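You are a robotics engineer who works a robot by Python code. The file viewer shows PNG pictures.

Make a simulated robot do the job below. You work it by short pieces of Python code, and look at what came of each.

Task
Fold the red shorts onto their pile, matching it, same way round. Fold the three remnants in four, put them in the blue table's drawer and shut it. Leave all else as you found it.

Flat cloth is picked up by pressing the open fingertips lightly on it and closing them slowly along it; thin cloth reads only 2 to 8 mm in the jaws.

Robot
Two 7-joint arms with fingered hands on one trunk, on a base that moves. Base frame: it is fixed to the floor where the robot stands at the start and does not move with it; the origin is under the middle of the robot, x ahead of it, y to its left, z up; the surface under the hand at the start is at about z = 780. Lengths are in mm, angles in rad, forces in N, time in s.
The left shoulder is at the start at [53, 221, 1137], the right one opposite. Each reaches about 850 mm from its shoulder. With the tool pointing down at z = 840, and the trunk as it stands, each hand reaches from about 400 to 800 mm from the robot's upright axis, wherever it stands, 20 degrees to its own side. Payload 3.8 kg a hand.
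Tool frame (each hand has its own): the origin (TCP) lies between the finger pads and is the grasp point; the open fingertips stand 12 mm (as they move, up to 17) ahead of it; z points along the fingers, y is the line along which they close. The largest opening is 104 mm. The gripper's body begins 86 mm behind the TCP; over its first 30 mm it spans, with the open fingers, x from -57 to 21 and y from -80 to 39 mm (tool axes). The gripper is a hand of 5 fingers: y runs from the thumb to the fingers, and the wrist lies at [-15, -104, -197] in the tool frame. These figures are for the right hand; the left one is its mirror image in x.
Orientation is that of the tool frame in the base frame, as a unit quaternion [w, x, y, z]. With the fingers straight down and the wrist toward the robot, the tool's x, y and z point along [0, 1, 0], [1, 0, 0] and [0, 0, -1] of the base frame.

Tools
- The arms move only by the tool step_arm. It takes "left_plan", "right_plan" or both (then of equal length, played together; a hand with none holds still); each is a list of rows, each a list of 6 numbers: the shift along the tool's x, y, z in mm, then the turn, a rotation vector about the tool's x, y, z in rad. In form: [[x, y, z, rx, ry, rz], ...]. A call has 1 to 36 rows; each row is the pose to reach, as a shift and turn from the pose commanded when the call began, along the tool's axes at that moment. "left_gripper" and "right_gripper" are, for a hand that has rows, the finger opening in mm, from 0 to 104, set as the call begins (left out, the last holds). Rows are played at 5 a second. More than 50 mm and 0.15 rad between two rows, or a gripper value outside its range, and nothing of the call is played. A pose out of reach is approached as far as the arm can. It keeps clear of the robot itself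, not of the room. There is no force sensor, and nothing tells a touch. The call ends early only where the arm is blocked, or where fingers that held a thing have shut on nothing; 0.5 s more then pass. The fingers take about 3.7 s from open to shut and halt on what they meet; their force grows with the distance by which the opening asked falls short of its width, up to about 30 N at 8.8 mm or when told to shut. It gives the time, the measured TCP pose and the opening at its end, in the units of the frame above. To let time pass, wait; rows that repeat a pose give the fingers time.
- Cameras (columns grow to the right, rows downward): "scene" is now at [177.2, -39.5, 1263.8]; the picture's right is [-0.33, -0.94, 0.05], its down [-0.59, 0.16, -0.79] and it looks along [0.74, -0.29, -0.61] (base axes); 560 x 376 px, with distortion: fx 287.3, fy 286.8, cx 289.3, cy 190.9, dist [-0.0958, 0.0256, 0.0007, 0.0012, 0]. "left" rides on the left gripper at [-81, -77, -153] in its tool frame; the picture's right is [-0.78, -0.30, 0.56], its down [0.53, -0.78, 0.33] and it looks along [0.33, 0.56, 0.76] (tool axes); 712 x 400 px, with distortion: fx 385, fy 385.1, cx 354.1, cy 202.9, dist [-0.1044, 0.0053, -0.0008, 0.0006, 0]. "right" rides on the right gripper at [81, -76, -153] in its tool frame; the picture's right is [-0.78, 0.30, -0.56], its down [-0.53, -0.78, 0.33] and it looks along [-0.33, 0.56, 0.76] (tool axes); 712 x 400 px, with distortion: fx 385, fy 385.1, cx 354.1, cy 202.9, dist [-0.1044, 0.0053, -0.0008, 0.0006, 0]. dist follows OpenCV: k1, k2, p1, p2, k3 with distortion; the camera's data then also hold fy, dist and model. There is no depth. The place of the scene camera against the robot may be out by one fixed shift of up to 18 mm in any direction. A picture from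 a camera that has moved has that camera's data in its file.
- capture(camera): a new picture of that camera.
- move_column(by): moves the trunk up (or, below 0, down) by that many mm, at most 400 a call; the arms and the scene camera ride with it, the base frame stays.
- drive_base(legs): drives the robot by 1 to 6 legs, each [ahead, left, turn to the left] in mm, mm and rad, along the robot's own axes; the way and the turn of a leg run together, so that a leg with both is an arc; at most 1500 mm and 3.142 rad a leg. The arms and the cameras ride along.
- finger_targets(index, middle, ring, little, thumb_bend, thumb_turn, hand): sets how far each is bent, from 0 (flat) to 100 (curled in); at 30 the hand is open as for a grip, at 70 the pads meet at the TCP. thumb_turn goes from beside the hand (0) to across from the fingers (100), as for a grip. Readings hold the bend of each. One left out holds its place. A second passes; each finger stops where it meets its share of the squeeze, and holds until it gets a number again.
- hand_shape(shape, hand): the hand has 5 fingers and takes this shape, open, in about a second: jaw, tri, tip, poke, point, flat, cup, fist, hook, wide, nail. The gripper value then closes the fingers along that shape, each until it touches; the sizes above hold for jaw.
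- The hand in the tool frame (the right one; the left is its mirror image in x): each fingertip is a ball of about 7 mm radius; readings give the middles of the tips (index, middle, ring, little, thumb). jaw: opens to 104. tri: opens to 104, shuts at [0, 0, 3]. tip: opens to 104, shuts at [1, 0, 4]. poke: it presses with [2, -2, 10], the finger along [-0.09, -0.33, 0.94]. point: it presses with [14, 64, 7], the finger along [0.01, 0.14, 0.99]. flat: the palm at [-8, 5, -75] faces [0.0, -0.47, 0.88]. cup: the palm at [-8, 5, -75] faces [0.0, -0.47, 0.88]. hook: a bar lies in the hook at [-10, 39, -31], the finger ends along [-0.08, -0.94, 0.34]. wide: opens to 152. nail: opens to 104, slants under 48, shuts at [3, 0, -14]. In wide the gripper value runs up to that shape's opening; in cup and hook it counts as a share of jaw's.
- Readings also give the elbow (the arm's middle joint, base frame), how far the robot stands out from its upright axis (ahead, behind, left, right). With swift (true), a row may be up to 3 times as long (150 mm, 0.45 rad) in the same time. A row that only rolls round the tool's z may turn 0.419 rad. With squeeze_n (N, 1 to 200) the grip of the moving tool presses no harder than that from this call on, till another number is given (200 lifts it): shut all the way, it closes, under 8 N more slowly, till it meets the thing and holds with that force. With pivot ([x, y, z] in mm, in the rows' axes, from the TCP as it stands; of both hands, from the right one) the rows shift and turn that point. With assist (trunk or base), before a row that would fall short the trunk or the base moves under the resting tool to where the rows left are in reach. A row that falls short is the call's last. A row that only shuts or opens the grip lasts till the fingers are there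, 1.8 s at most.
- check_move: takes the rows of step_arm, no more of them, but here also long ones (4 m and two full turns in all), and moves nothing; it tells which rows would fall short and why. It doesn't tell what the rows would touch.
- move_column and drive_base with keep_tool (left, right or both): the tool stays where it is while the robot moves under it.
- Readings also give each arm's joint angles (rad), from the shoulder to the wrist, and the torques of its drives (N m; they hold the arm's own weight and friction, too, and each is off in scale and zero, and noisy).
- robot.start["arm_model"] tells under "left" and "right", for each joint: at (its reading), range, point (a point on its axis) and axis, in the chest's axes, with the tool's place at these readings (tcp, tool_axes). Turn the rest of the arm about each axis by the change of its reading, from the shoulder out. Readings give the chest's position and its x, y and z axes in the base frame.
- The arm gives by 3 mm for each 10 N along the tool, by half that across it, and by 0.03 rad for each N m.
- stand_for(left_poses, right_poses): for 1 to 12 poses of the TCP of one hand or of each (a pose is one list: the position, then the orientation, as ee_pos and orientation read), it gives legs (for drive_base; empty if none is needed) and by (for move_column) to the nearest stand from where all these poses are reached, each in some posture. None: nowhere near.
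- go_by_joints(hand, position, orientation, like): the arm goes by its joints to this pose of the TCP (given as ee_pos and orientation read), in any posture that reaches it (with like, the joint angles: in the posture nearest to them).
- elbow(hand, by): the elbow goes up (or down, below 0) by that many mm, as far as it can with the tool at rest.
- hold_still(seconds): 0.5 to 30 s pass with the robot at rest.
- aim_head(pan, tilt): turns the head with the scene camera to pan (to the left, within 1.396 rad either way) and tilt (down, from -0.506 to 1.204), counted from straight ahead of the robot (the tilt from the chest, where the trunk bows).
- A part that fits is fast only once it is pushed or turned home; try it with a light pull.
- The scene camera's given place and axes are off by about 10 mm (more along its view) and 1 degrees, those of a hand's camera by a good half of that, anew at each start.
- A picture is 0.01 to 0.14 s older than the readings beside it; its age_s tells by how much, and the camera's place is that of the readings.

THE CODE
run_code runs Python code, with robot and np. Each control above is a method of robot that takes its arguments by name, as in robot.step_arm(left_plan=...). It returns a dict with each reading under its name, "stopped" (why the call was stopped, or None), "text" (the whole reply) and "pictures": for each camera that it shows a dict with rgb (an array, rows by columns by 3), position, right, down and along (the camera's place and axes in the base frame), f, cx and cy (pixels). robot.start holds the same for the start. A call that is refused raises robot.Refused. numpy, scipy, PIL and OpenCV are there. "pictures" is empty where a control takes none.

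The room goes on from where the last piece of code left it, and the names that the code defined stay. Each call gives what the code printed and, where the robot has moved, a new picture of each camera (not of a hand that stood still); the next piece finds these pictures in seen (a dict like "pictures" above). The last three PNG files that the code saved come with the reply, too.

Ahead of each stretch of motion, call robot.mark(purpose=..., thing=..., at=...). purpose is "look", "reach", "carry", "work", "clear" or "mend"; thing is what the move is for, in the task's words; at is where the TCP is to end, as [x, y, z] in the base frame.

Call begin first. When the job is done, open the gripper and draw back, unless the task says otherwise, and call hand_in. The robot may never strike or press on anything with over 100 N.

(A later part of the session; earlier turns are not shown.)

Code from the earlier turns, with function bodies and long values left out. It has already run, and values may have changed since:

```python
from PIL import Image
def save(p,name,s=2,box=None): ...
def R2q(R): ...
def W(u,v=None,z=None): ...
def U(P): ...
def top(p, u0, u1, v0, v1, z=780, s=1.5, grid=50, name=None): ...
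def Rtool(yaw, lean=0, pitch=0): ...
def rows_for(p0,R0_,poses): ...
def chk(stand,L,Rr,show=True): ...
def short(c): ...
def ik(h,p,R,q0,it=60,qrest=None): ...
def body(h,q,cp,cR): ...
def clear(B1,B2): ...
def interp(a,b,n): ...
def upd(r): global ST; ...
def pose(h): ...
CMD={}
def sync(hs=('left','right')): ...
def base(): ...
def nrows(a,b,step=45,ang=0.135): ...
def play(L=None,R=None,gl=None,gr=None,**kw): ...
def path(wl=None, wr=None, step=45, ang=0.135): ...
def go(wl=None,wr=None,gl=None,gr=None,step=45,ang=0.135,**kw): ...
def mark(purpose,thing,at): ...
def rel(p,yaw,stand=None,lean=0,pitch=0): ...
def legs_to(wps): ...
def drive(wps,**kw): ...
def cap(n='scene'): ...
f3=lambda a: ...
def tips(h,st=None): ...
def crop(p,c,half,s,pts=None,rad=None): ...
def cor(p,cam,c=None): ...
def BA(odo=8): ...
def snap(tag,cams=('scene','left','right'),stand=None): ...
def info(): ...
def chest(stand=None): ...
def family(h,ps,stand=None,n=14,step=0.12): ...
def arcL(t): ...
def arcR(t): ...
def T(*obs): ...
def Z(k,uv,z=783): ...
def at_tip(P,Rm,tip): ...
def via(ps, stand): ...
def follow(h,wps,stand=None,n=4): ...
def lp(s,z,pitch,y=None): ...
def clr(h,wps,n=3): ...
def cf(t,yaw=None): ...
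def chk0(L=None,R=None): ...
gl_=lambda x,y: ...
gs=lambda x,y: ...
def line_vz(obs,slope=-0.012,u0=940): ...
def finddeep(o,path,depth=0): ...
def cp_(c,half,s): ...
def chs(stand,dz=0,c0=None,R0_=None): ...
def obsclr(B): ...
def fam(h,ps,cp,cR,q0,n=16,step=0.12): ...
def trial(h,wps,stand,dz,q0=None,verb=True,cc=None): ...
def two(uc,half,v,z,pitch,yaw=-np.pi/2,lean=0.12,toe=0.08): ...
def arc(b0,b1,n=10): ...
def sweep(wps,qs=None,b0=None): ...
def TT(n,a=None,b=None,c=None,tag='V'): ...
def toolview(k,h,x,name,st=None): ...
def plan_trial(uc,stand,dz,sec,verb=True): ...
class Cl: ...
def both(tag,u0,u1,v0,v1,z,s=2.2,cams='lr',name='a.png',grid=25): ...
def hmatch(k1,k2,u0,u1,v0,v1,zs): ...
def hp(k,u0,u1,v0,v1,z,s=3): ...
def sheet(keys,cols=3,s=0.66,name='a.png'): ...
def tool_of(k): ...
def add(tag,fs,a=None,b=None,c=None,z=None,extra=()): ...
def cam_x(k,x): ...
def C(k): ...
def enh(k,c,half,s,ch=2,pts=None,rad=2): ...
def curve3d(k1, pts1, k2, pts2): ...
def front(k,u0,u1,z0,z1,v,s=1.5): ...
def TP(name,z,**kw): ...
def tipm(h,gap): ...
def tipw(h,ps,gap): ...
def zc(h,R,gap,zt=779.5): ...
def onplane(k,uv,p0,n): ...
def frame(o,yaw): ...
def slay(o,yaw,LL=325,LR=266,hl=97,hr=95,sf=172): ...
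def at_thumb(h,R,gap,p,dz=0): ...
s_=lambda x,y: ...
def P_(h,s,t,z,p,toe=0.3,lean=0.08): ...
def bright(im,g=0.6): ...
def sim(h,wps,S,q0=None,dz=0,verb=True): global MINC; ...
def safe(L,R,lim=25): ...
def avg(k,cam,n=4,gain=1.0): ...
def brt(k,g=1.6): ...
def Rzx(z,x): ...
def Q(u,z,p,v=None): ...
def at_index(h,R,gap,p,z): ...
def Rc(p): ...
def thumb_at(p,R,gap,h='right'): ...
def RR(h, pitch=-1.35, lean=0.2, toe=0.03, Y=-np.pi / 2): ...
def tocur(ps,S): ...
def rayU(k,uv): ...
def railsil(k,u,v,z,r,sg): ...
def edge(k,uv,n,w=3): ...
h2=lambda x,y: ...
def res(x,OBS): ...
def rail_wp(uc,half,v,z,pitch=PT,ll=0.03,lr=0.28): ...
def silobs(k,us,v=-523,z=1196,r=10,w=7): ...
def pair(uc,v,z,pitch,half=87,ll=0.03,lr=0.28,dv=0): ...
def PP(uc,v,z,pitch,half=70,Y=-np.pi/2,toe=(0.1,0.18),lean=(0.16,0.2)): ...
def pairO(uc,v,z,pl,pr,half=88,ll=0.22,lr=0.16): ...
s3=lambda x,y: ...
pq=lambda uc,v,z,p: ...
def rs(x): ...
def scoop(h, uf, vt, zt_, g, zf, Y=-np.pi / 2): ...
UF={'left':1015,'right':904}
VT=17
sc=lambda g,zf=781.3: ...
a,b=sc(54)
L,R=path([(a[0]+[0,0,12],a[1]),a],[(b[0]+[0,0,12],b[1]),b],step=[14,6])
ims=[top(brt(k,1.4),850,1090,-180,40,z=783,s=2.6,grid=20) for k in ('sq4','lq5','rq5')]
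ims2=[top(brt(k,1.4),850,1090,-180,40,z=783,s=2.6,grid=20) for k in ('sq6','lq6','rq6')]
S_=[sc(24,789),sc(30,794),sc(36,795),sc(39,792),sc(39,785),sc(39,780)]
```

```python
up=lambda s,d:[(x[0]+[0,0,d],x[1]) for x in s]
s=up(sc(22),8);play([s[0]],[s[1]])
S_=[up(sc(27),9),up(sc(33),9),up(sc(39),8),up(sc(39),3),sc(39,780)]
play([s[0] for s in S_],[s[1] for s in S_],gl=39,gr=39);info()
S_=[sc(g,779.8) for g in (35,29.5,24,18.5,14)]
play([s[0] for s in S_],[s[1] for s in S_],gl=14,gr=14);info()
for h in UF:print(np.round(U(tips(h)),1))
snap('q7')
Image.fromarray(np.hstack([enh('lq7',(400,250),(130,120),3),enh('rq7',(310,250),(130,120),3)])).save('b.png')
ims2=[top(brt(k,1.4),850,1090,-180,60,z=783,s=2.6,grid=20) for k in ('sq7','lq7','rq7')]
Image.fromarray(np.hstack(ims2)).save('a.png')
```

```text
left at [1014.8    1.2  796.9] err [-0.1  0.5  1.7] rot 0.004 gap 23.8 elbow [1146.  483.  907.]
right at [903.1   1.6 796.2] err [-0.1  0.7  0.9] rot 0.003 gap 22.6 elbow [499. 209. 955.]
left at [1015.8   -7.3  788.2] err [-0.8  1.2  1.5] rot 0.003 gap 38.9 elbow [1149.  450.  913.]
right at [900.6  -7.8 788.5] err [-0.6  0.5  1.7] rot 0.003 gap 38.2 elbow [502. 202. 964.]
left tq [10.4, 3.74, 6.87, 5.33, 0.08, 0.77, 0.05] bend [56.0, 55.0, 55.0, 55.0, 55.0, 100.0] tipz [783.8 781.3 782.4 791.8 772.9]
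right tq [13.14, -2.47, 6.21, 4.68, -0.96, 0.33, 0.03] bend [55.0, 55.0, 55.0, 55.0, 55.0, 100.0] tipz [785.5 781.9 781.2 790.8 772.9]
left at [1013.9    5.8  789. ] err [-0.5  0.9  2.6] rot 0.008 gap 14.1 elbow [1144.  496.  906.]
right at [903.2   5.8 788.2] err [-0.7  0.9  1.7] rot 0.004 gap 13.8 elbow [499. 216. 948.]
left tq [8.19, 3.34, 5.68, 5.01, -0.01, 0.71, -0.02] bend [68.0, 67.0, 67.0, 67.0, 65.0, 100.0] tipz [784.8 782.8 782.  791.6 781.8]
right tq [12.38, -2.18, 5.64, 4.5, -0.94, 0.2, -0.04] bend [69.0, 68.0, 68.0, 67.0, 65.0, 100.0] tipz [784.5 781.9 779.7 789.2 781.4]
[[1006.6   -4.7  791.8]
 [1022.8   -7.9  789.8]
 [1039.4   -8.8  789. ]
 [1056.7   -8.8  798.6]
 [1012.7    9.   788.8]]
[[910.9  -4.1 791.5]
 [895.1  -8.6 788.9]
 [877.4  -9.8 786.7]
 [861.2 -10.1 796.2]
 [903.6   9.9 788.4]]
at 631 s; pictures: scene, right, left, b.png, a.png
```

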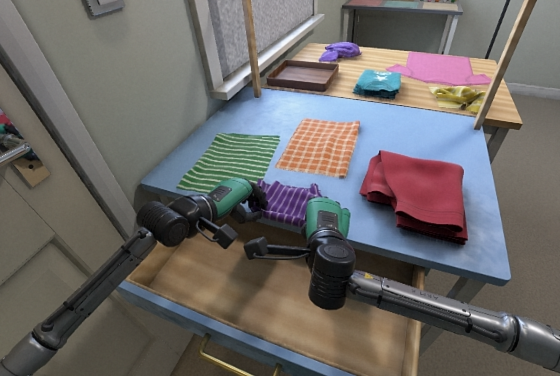

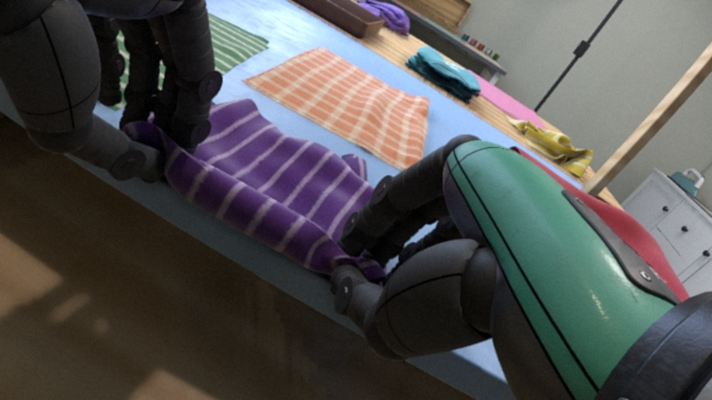

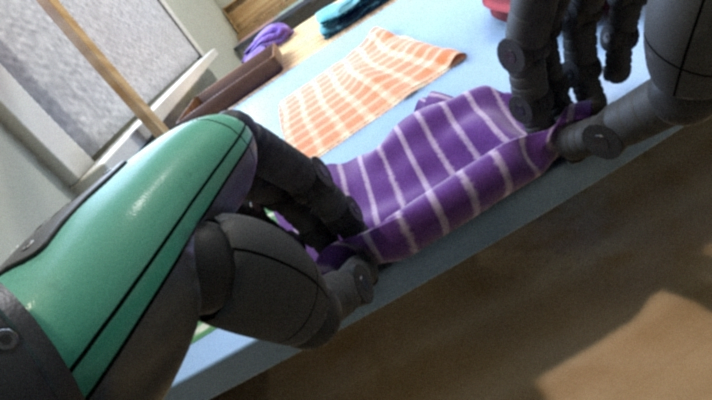

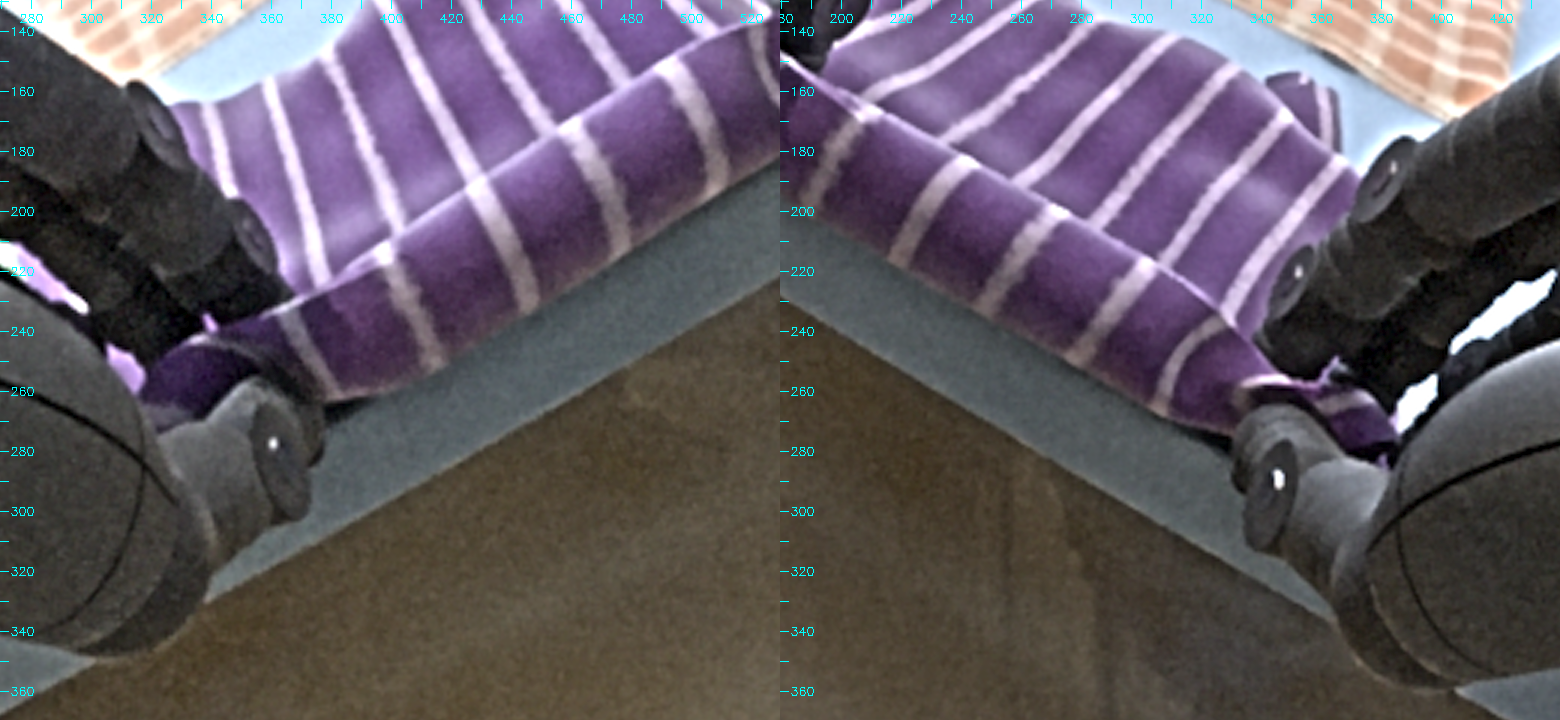

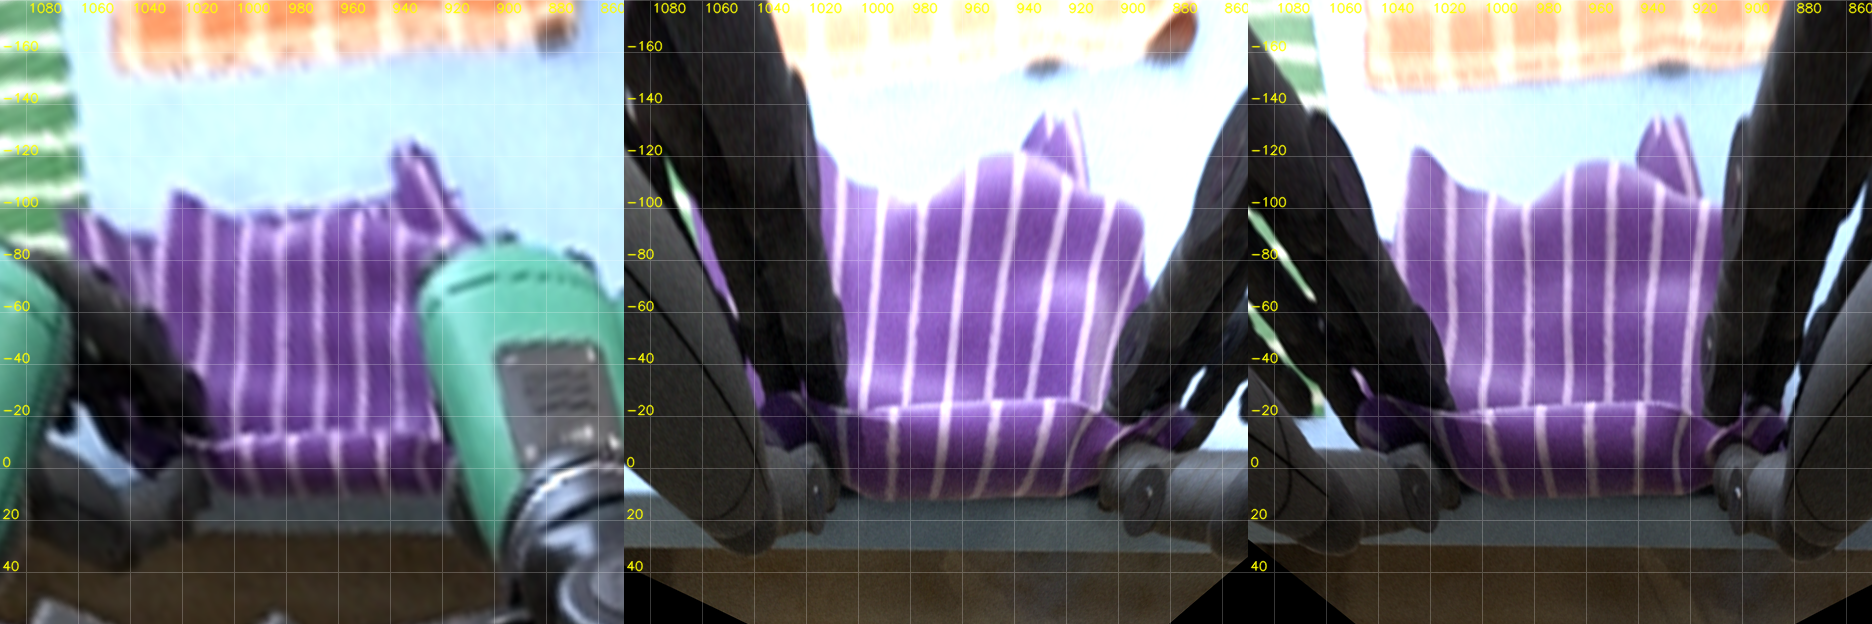

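```python
cl,cr=CMD['left'],CMD['right']
play([(cl[0]+[0,0,1],cl[1])]*3,[(cr[0]+[0,0,1],cr[1])]*3,gl=0,gr=0,squeeze_n=14);info()
def PK(uc,v,z,pitch,half,Y=-np.pi/2,toe=(0.17,0.22),lean=(0.17,0.2)): return PP(uc,v,z,pitch,half,Y,toe,lean)
HP=55.5
ws=[PK(959,10,802,-0.45,HP),PK(958,25,850,-0.3,HP),PK(955,50,905,-0.15,HP)]
L,R=path([w[0] for w in ws],[w[1] for w in ws],step=[8,16,18]);safe(L,R)
mark('carry','purple remnant',ws[-1][1][0])
play(L,R)
snap('q8')
Image.fromarray(enh('sq8',(270,225),(75,65),8)).save('c.png')
save(brt('lq8',1.3),'l.png',2);save(brt('rq8',1.4),'r.png',2)
```

```text
left at [1013.7    5.7  789.7] err [-0.8  0.9  2.3] rot 0.008 gap 8.6 elbow [1144.  496.  906.]
right at [903.2   5.7 788.7] err [-0.8  0.8  1.2] rot 0.002 gap 9.1 elbow [499. 216. 948.]
left tq [7.07, 4.01, 5.63, 4.79, -0.17, 0.56, -0.01] bend [67.0, 68.0, 70.0, 70.0, 68.0, 100.0] tipz [785.2 781.8 780.3 790.  782.4]
right tq [12.29, -2.06, 6.0, 4.75, -0.99, 0.14, 0.01] bend [69.0, 69.0, 70.0, 70.0, 68.0, 100.0] tipz [784.8 781.  779.  787.4 781.2]
left wall,lever,err [119. 159.   0.]
left at [1010.8   51.2  906.5] err [0.3 1.2 1.5] rot 0.007 gap 7.2 elbow [1189.  456.  951.]
right at [899.4  51.3 907. ] err [-0.1  1.3  2. ] rot 0.002 gap 6.4 elbow [505. 185. 990.]
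at 636 s; pictures: scene, right, left, c.png, l.png, r.png
```

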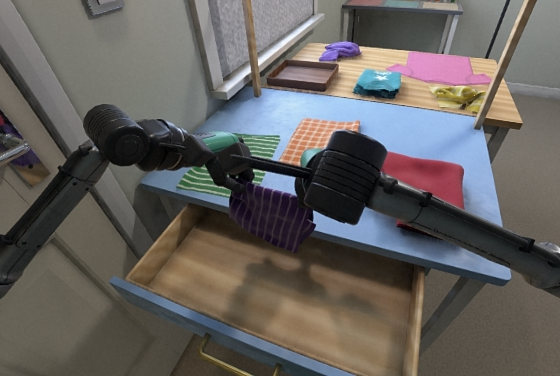

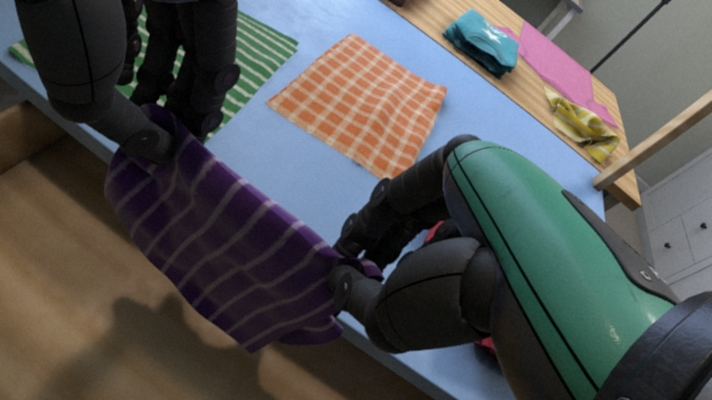

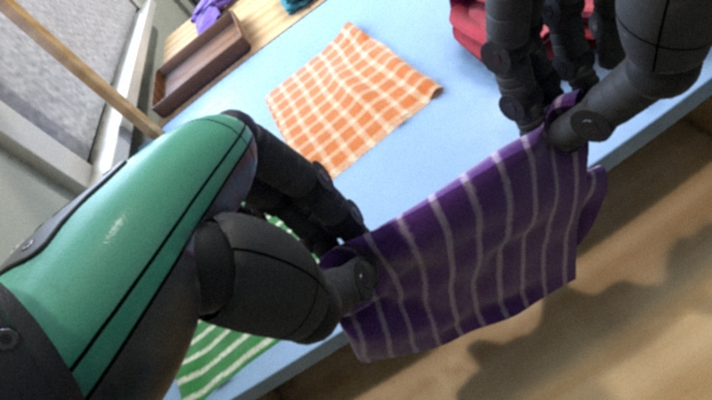

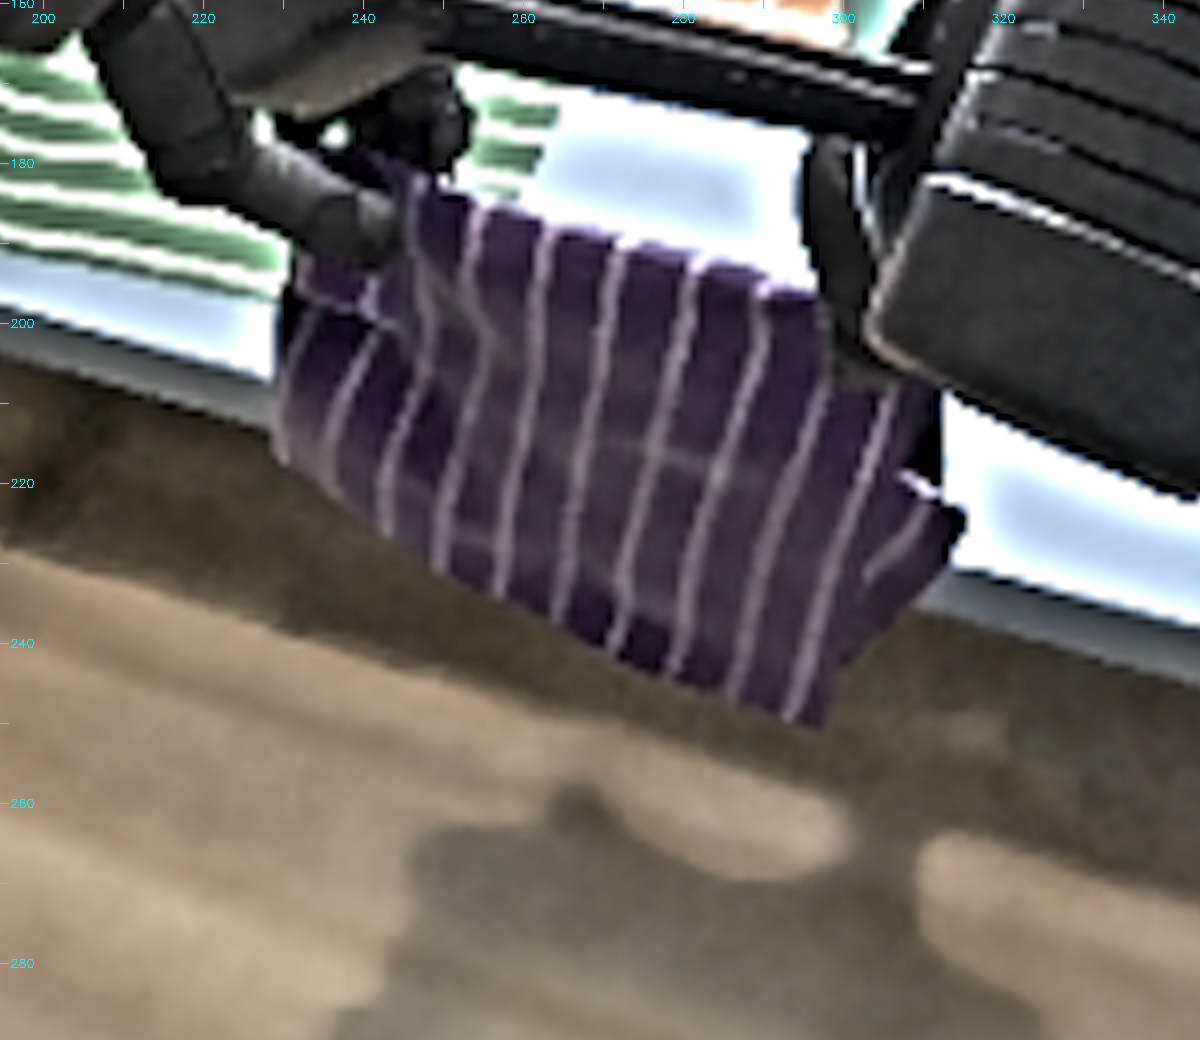

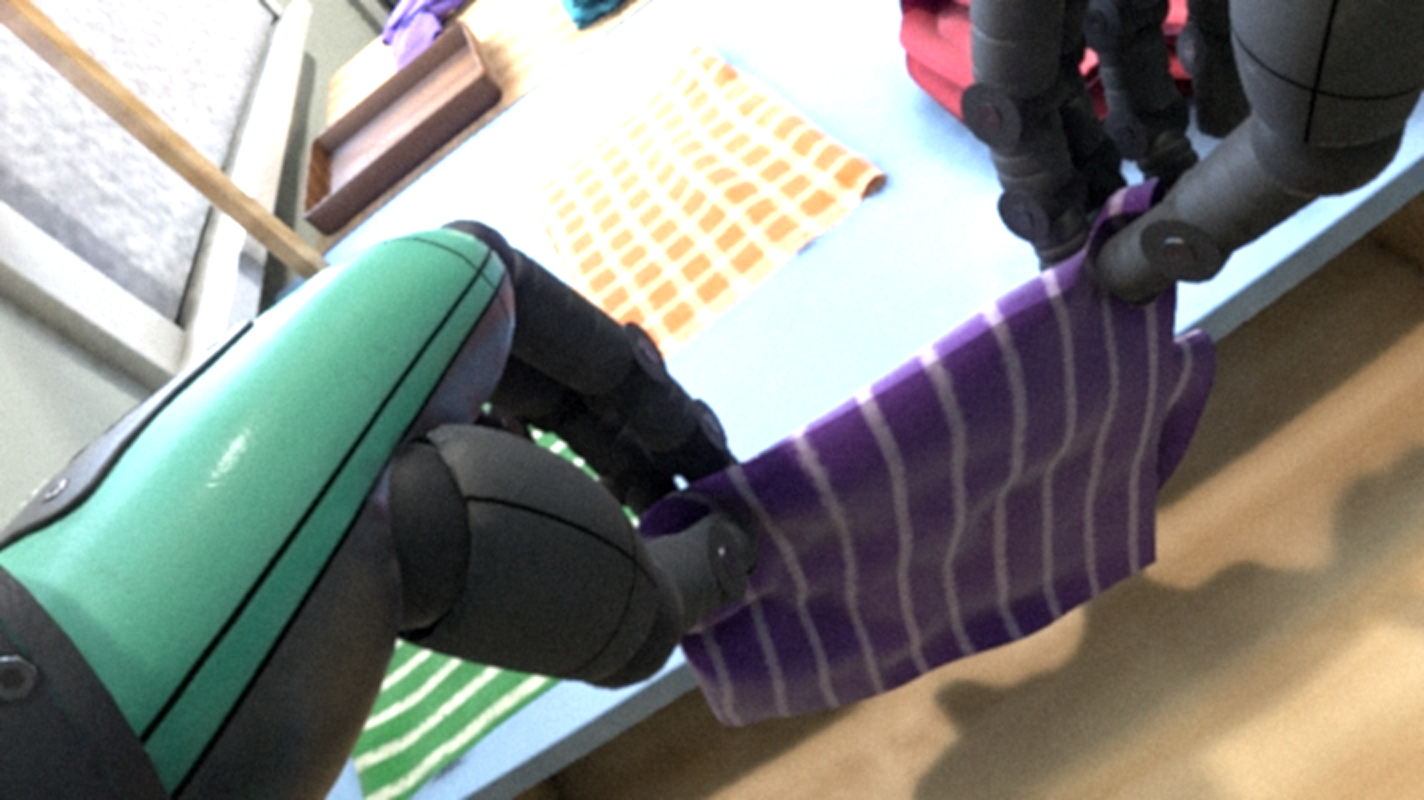

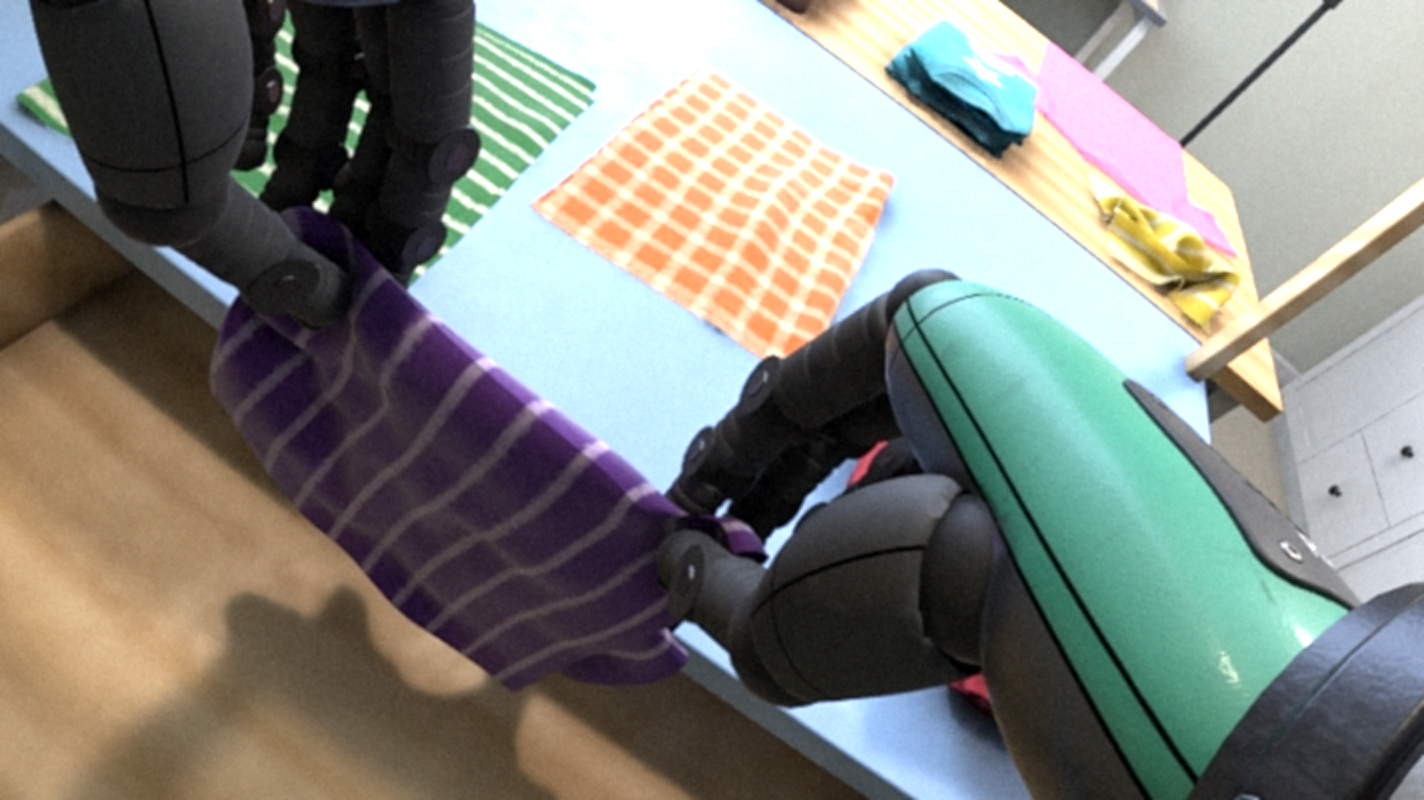

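```python
UD=852
ws=[PK(880,42,850,-0.2,HP),PK(UD,27,802,-0.22,HP),PK(UD,32,783,-0.25,HP),PK(UD,72,740,-0.3,HP),PK(UD,104,706,-0.33,HP),PK(UD,114,699,-0.33,HP)]
wl=[w[0] for w in ws];wr=[w[1] for w in ws]
sim('left',wl,None);sim('right',wr,None)
L,R=path(wl,wr,step=[24,18,11,14,13,8]);print(len(L));safe(L,R)
mark('carry','purple remnant',wr[-1][0])
play(L,R)
snap('q9')
ims=[top(brt(k,1.7),740,970,-60,150,z=678,s=2.7,grid=20) for k in ('sq9','lq9','rq9')]
Image.fromarray(np.hstack(ims)).save('a.png')
save(brt('lq9',1.5),'l.png',2);save(brt('rq9',1.6),'r.png',2)
```

```text
l [936.  42. 850.] e 0 elb [1148.  450.  912.] wall 158 lever 194 axis 340 low 840 [ 0.31  0.68 -0.35  2.18  0.57 -1.13  0.46]
  l [908.  27. 802.] e 0 elb [1121.  448.  893.] wall 185 lever 219 axis 314 low 797 [ 0.3   0.58 -0.45  2.06  0.42 -1.01  0.46]
  l [908.  32. 783.] e 0 elb [1120.  464.  890.] wall 186 lever 230 axis 310 low 778 [ 0.23  0.58 -0.45  2.05  0.37 -0.92  0.47]
  l [908.  72. 740.] e 0 elb [1118.  518.  888.] wall 188 lever 266 axis 302 low 736 [ 0.02  0.6  -0.43  2.08  0.23 -0.73  0.51]
  l [908. 104. 706.] e 0 elb [1110.  556.  891.] wall 196 lever 297 axis 279 low 703 [-0.14  0.58 -0.4   2.07  0.12 -0.58  0.53]
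  l [908. 114. 699.] e 0 elb [1108.  565.  892.] wall 198 lever 305 axis 270 low 696 [-0.18  0.58 -0.39  2.07  0.09 -0.55  0.53]
  r [824.  42. 850.] e 0 elb [422. 217. 975.] wall 495 lever 447 axis 292 low 844 [ 1.02  0.56 -1.28  2.08  0.23 -1.35  1.39]
  r [796.  27. 802.] e 0 elb [397. 236. 968.] wall 523 lever 479 axis 304 low 796 [ 0.95  0.65 -1.31  2.03  0.14 -1.18  1.42]
  r [796.  32. 783.] e 0 elb [397. 244. 960.] wall 523 lever 482 axis 294 low 778 [ 0.9   0.64 -1.34  2.01  0.04 -1.15  1.47]
  r [796.  72. 740.] e 0 elb [395. 269. 937.] wall 524 lever 492 axis 246 low 736 [ 0.78  0.64 -1.42  2.02 -0.22 -1.15  1.6 ]
  r [796. 104. 706.] e 0 elb [397. 288. 921.] wall 524 lever 502 axis 209 low 702 [ 0.69  0.63 -1.48  1.99 -0.4  -1.15  1.69]
  r [796. 114. 699.] e 0 elb [397. 293. 918.] wall 524 lever 504 axis 199 low 695 [ 0.66  0.62 -1.49  1.98 -0.43 -1.16  1.71]
21
left wall,lever,err [127. 166.   0.]
left at [907.2 115.1 701. ] err [-0.3  1.1  2. ] rot 0.008 gap 7.2 elbow [1109.  566.  893.]
right at [796.5 114.5 700.1] err [-0.   0.5  1.1] rot 0.006 gap 6.4 elbow [396. 294. 917.]
at 641 s; pictures: scene, right, left, a.png, l.png, r.png
```

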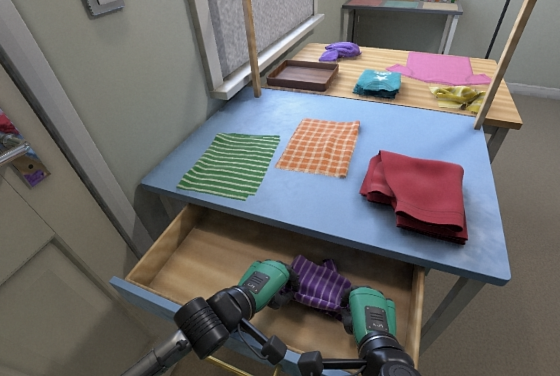

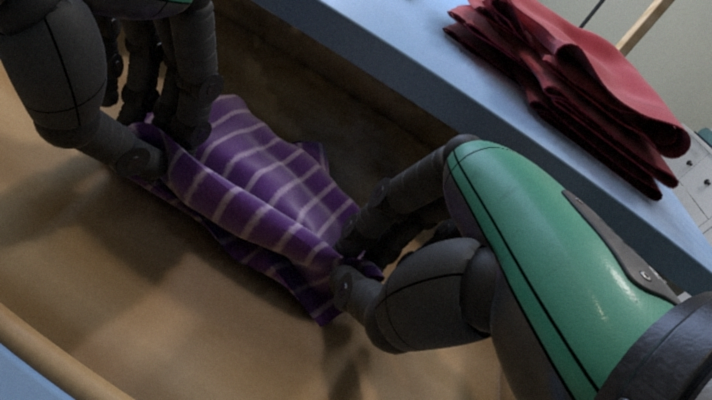

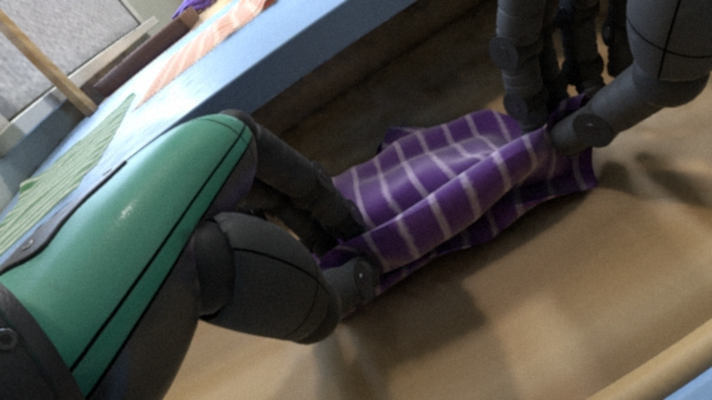

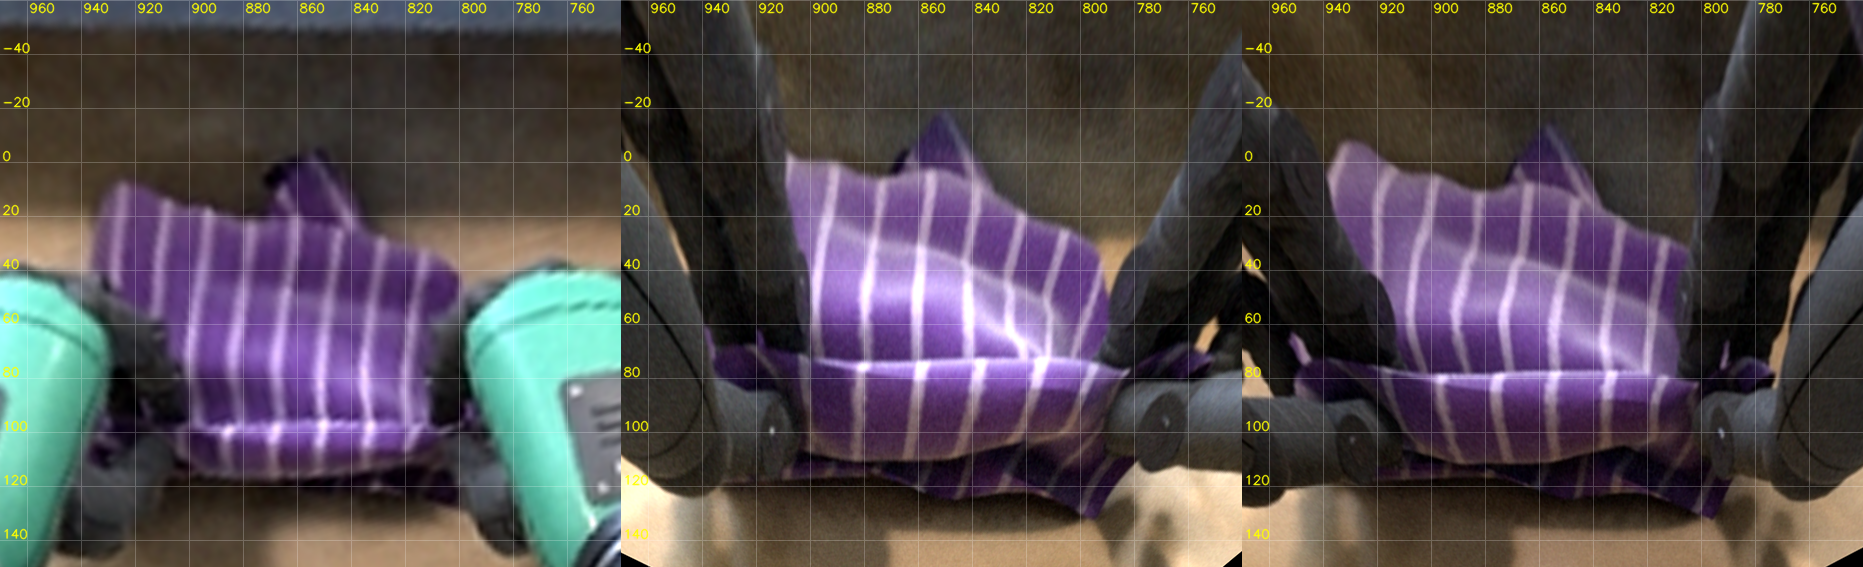

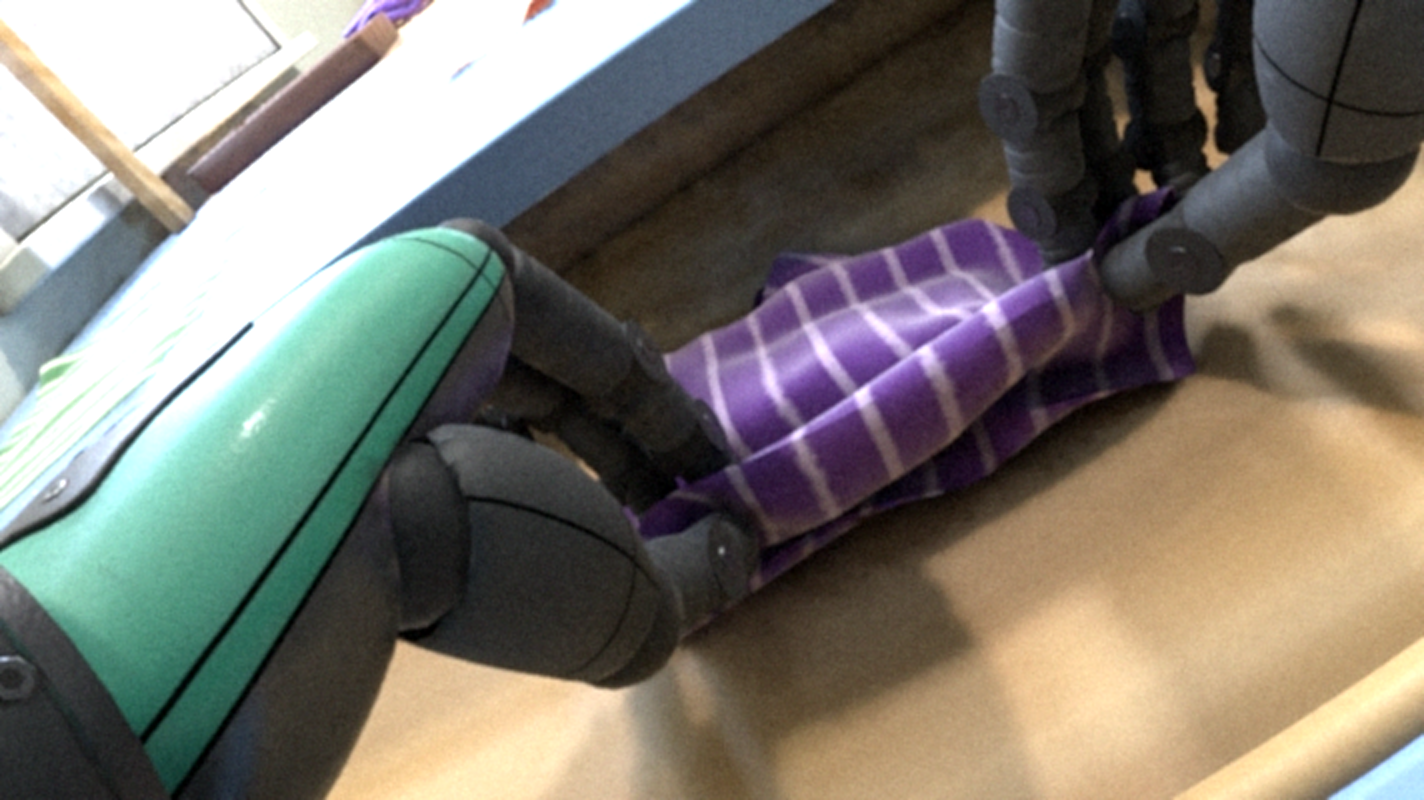

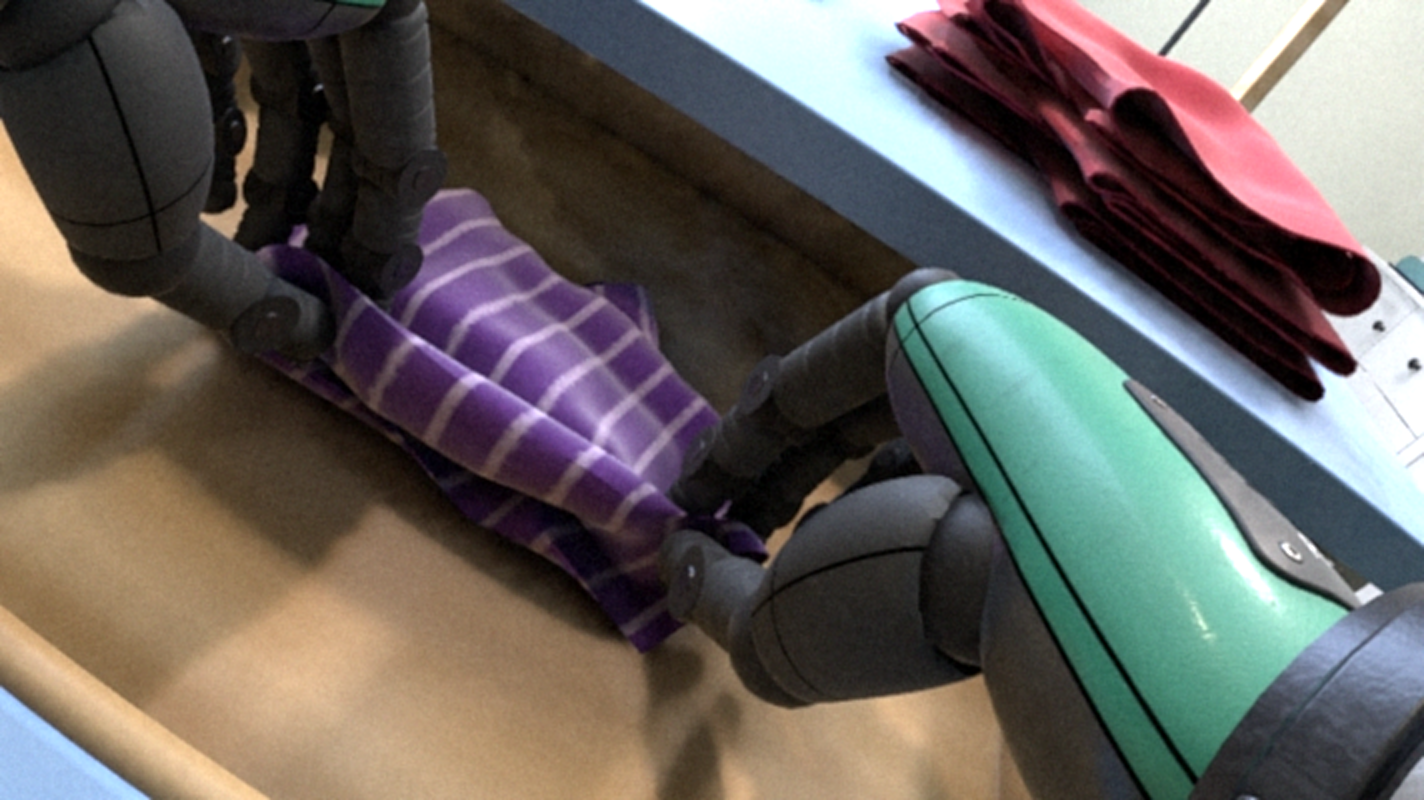

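```python
ws=[PK(UD,95,740,-0.42,HP),PK(UD,70,800,-0.65,HP),PK(UD,62,835,-0.85,HP)]
wl=[w[0] for w in ws];wr=[w[1] for w in ws]
L,R=path(wl,wr,step=18,ang=0.1);print(len(L));safe(L,R)
mark('mend','purple remnant',wr[-1][0])
play(L,R)
snap('r0')
Image.fromarray(enh('sr0',(310,265),(75,65),8)).save('c.png')
save(brt('lr0',1.5),'l.png',2);save(brt('rr0',1.6),'r.png',2)
```

```text
9
left wall,lever,err [199. 305.   0.]
left at [908.   63.7 837.1] err [0.5 1.7 2.1] rot 0.006 gap 7.2 elbow [1043.  594.  874.]
right at [796.4  63.1 836.5] err [-0.1  1.1  1.5] rot 0.005 gap 6.4 elbow [397. 285. 923.]
at 643 s; pictures: scene, right, left, c.png, l.png, r.png
```

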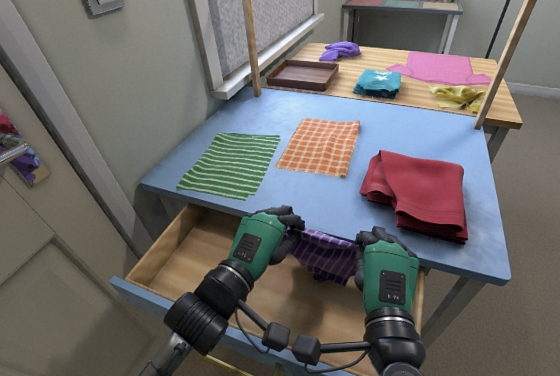

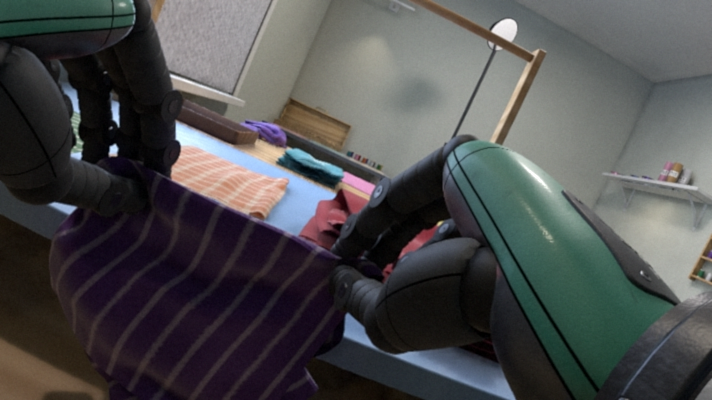

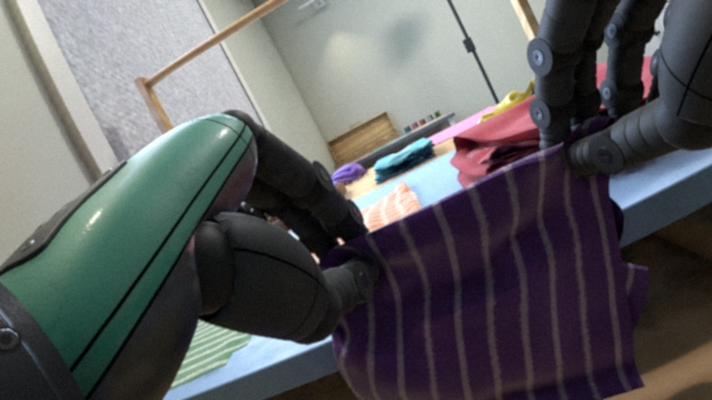

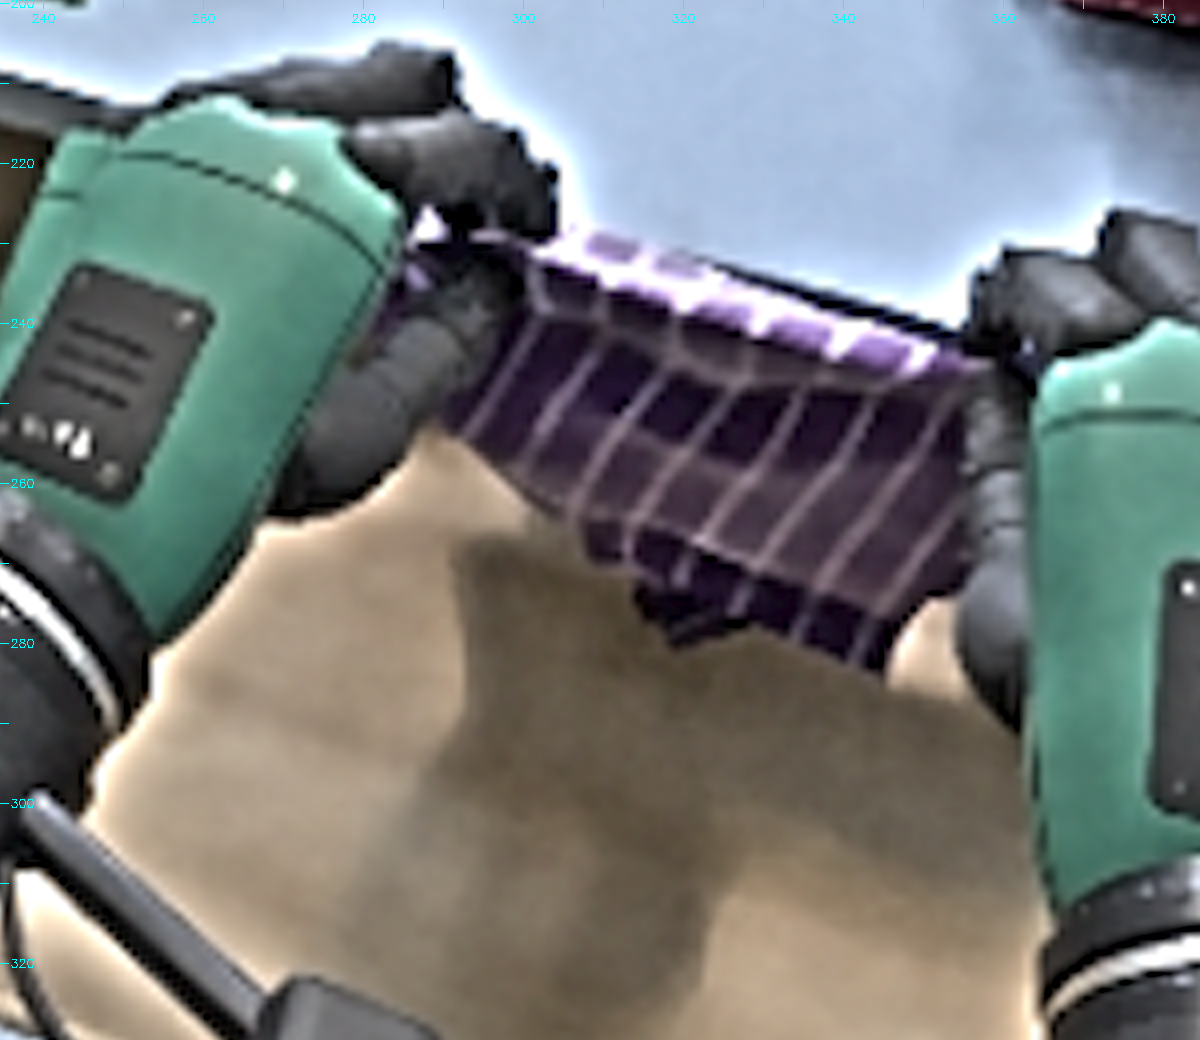

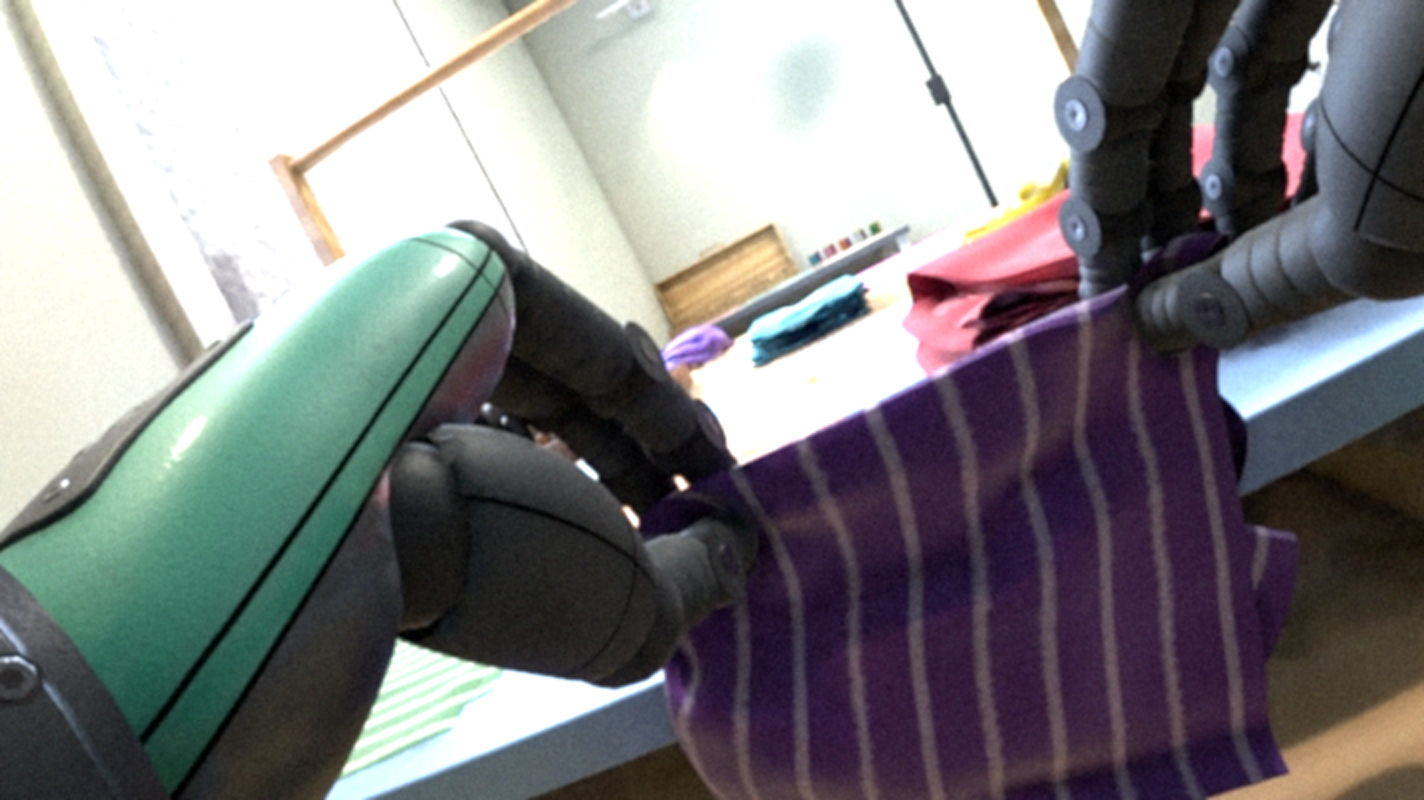

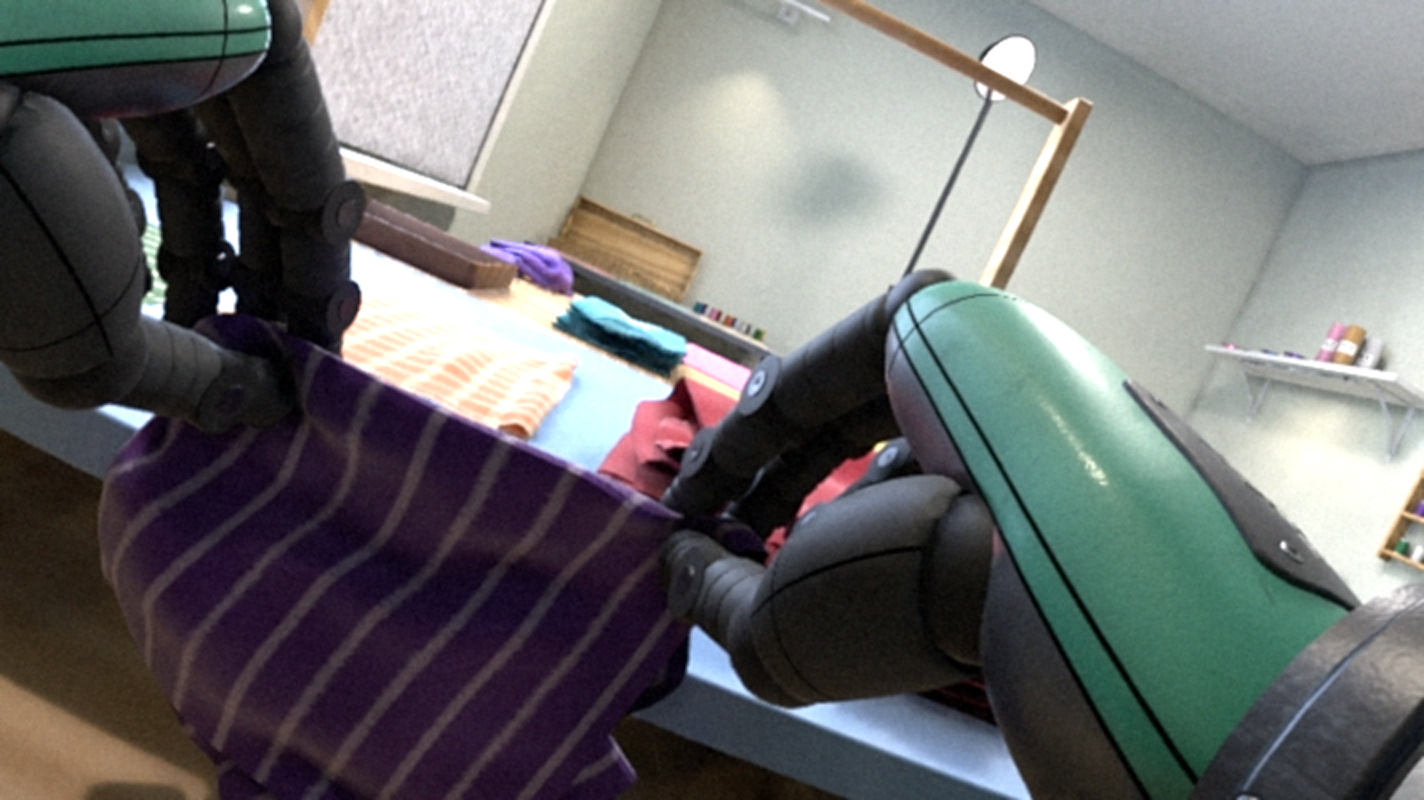

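```python
snap('r1')
info()
```

```text
left tq [3.7, 0.08, 2.41, 6.74, -0.3, 0.97, -0.02] bend [68.0, 69.0, 71.0, 71.0, 69.0, 100.0] tipz [836.1 833.6 829.7 836.3 825.8]
right tq [9.02, 1.39, 4.78, 5.93, -1.26, 0.0, 0.04] bend [68.0, 70.0, 71.0, 71.0, 69.0, 100.0] tipz [836.6 831.3 828.5 834.4 827.9]
at 643 s; pictures: none, as the robot has not moved
```

```python
save(brt('sr1',1.5),'a.png',2)
save(brt('lr1',1.5),'b.png',1.6)
save(brt('rr1',1.5),'c.png',1.6)
print(pose('left'),pose('right'),base())
```

```text
(array([907.97,  63.73, 837.1 ]), array([[ 0.97,  0.01, -0.23],
       [-0.16, -0.67, -0.72],
       [-0.17,  0.74, -0.65]])) (array([796.37,  63.11, 836.5 ]), array([[ 0.96, -0.  ,  0.29],
       [ 0.22, -0.67, -0.71],
       [ 0.2 ,  0.74, -0.64]])) [741.52 519.14  -1.45]
at 643 s; pictures: a.png, b.png, c.png
```

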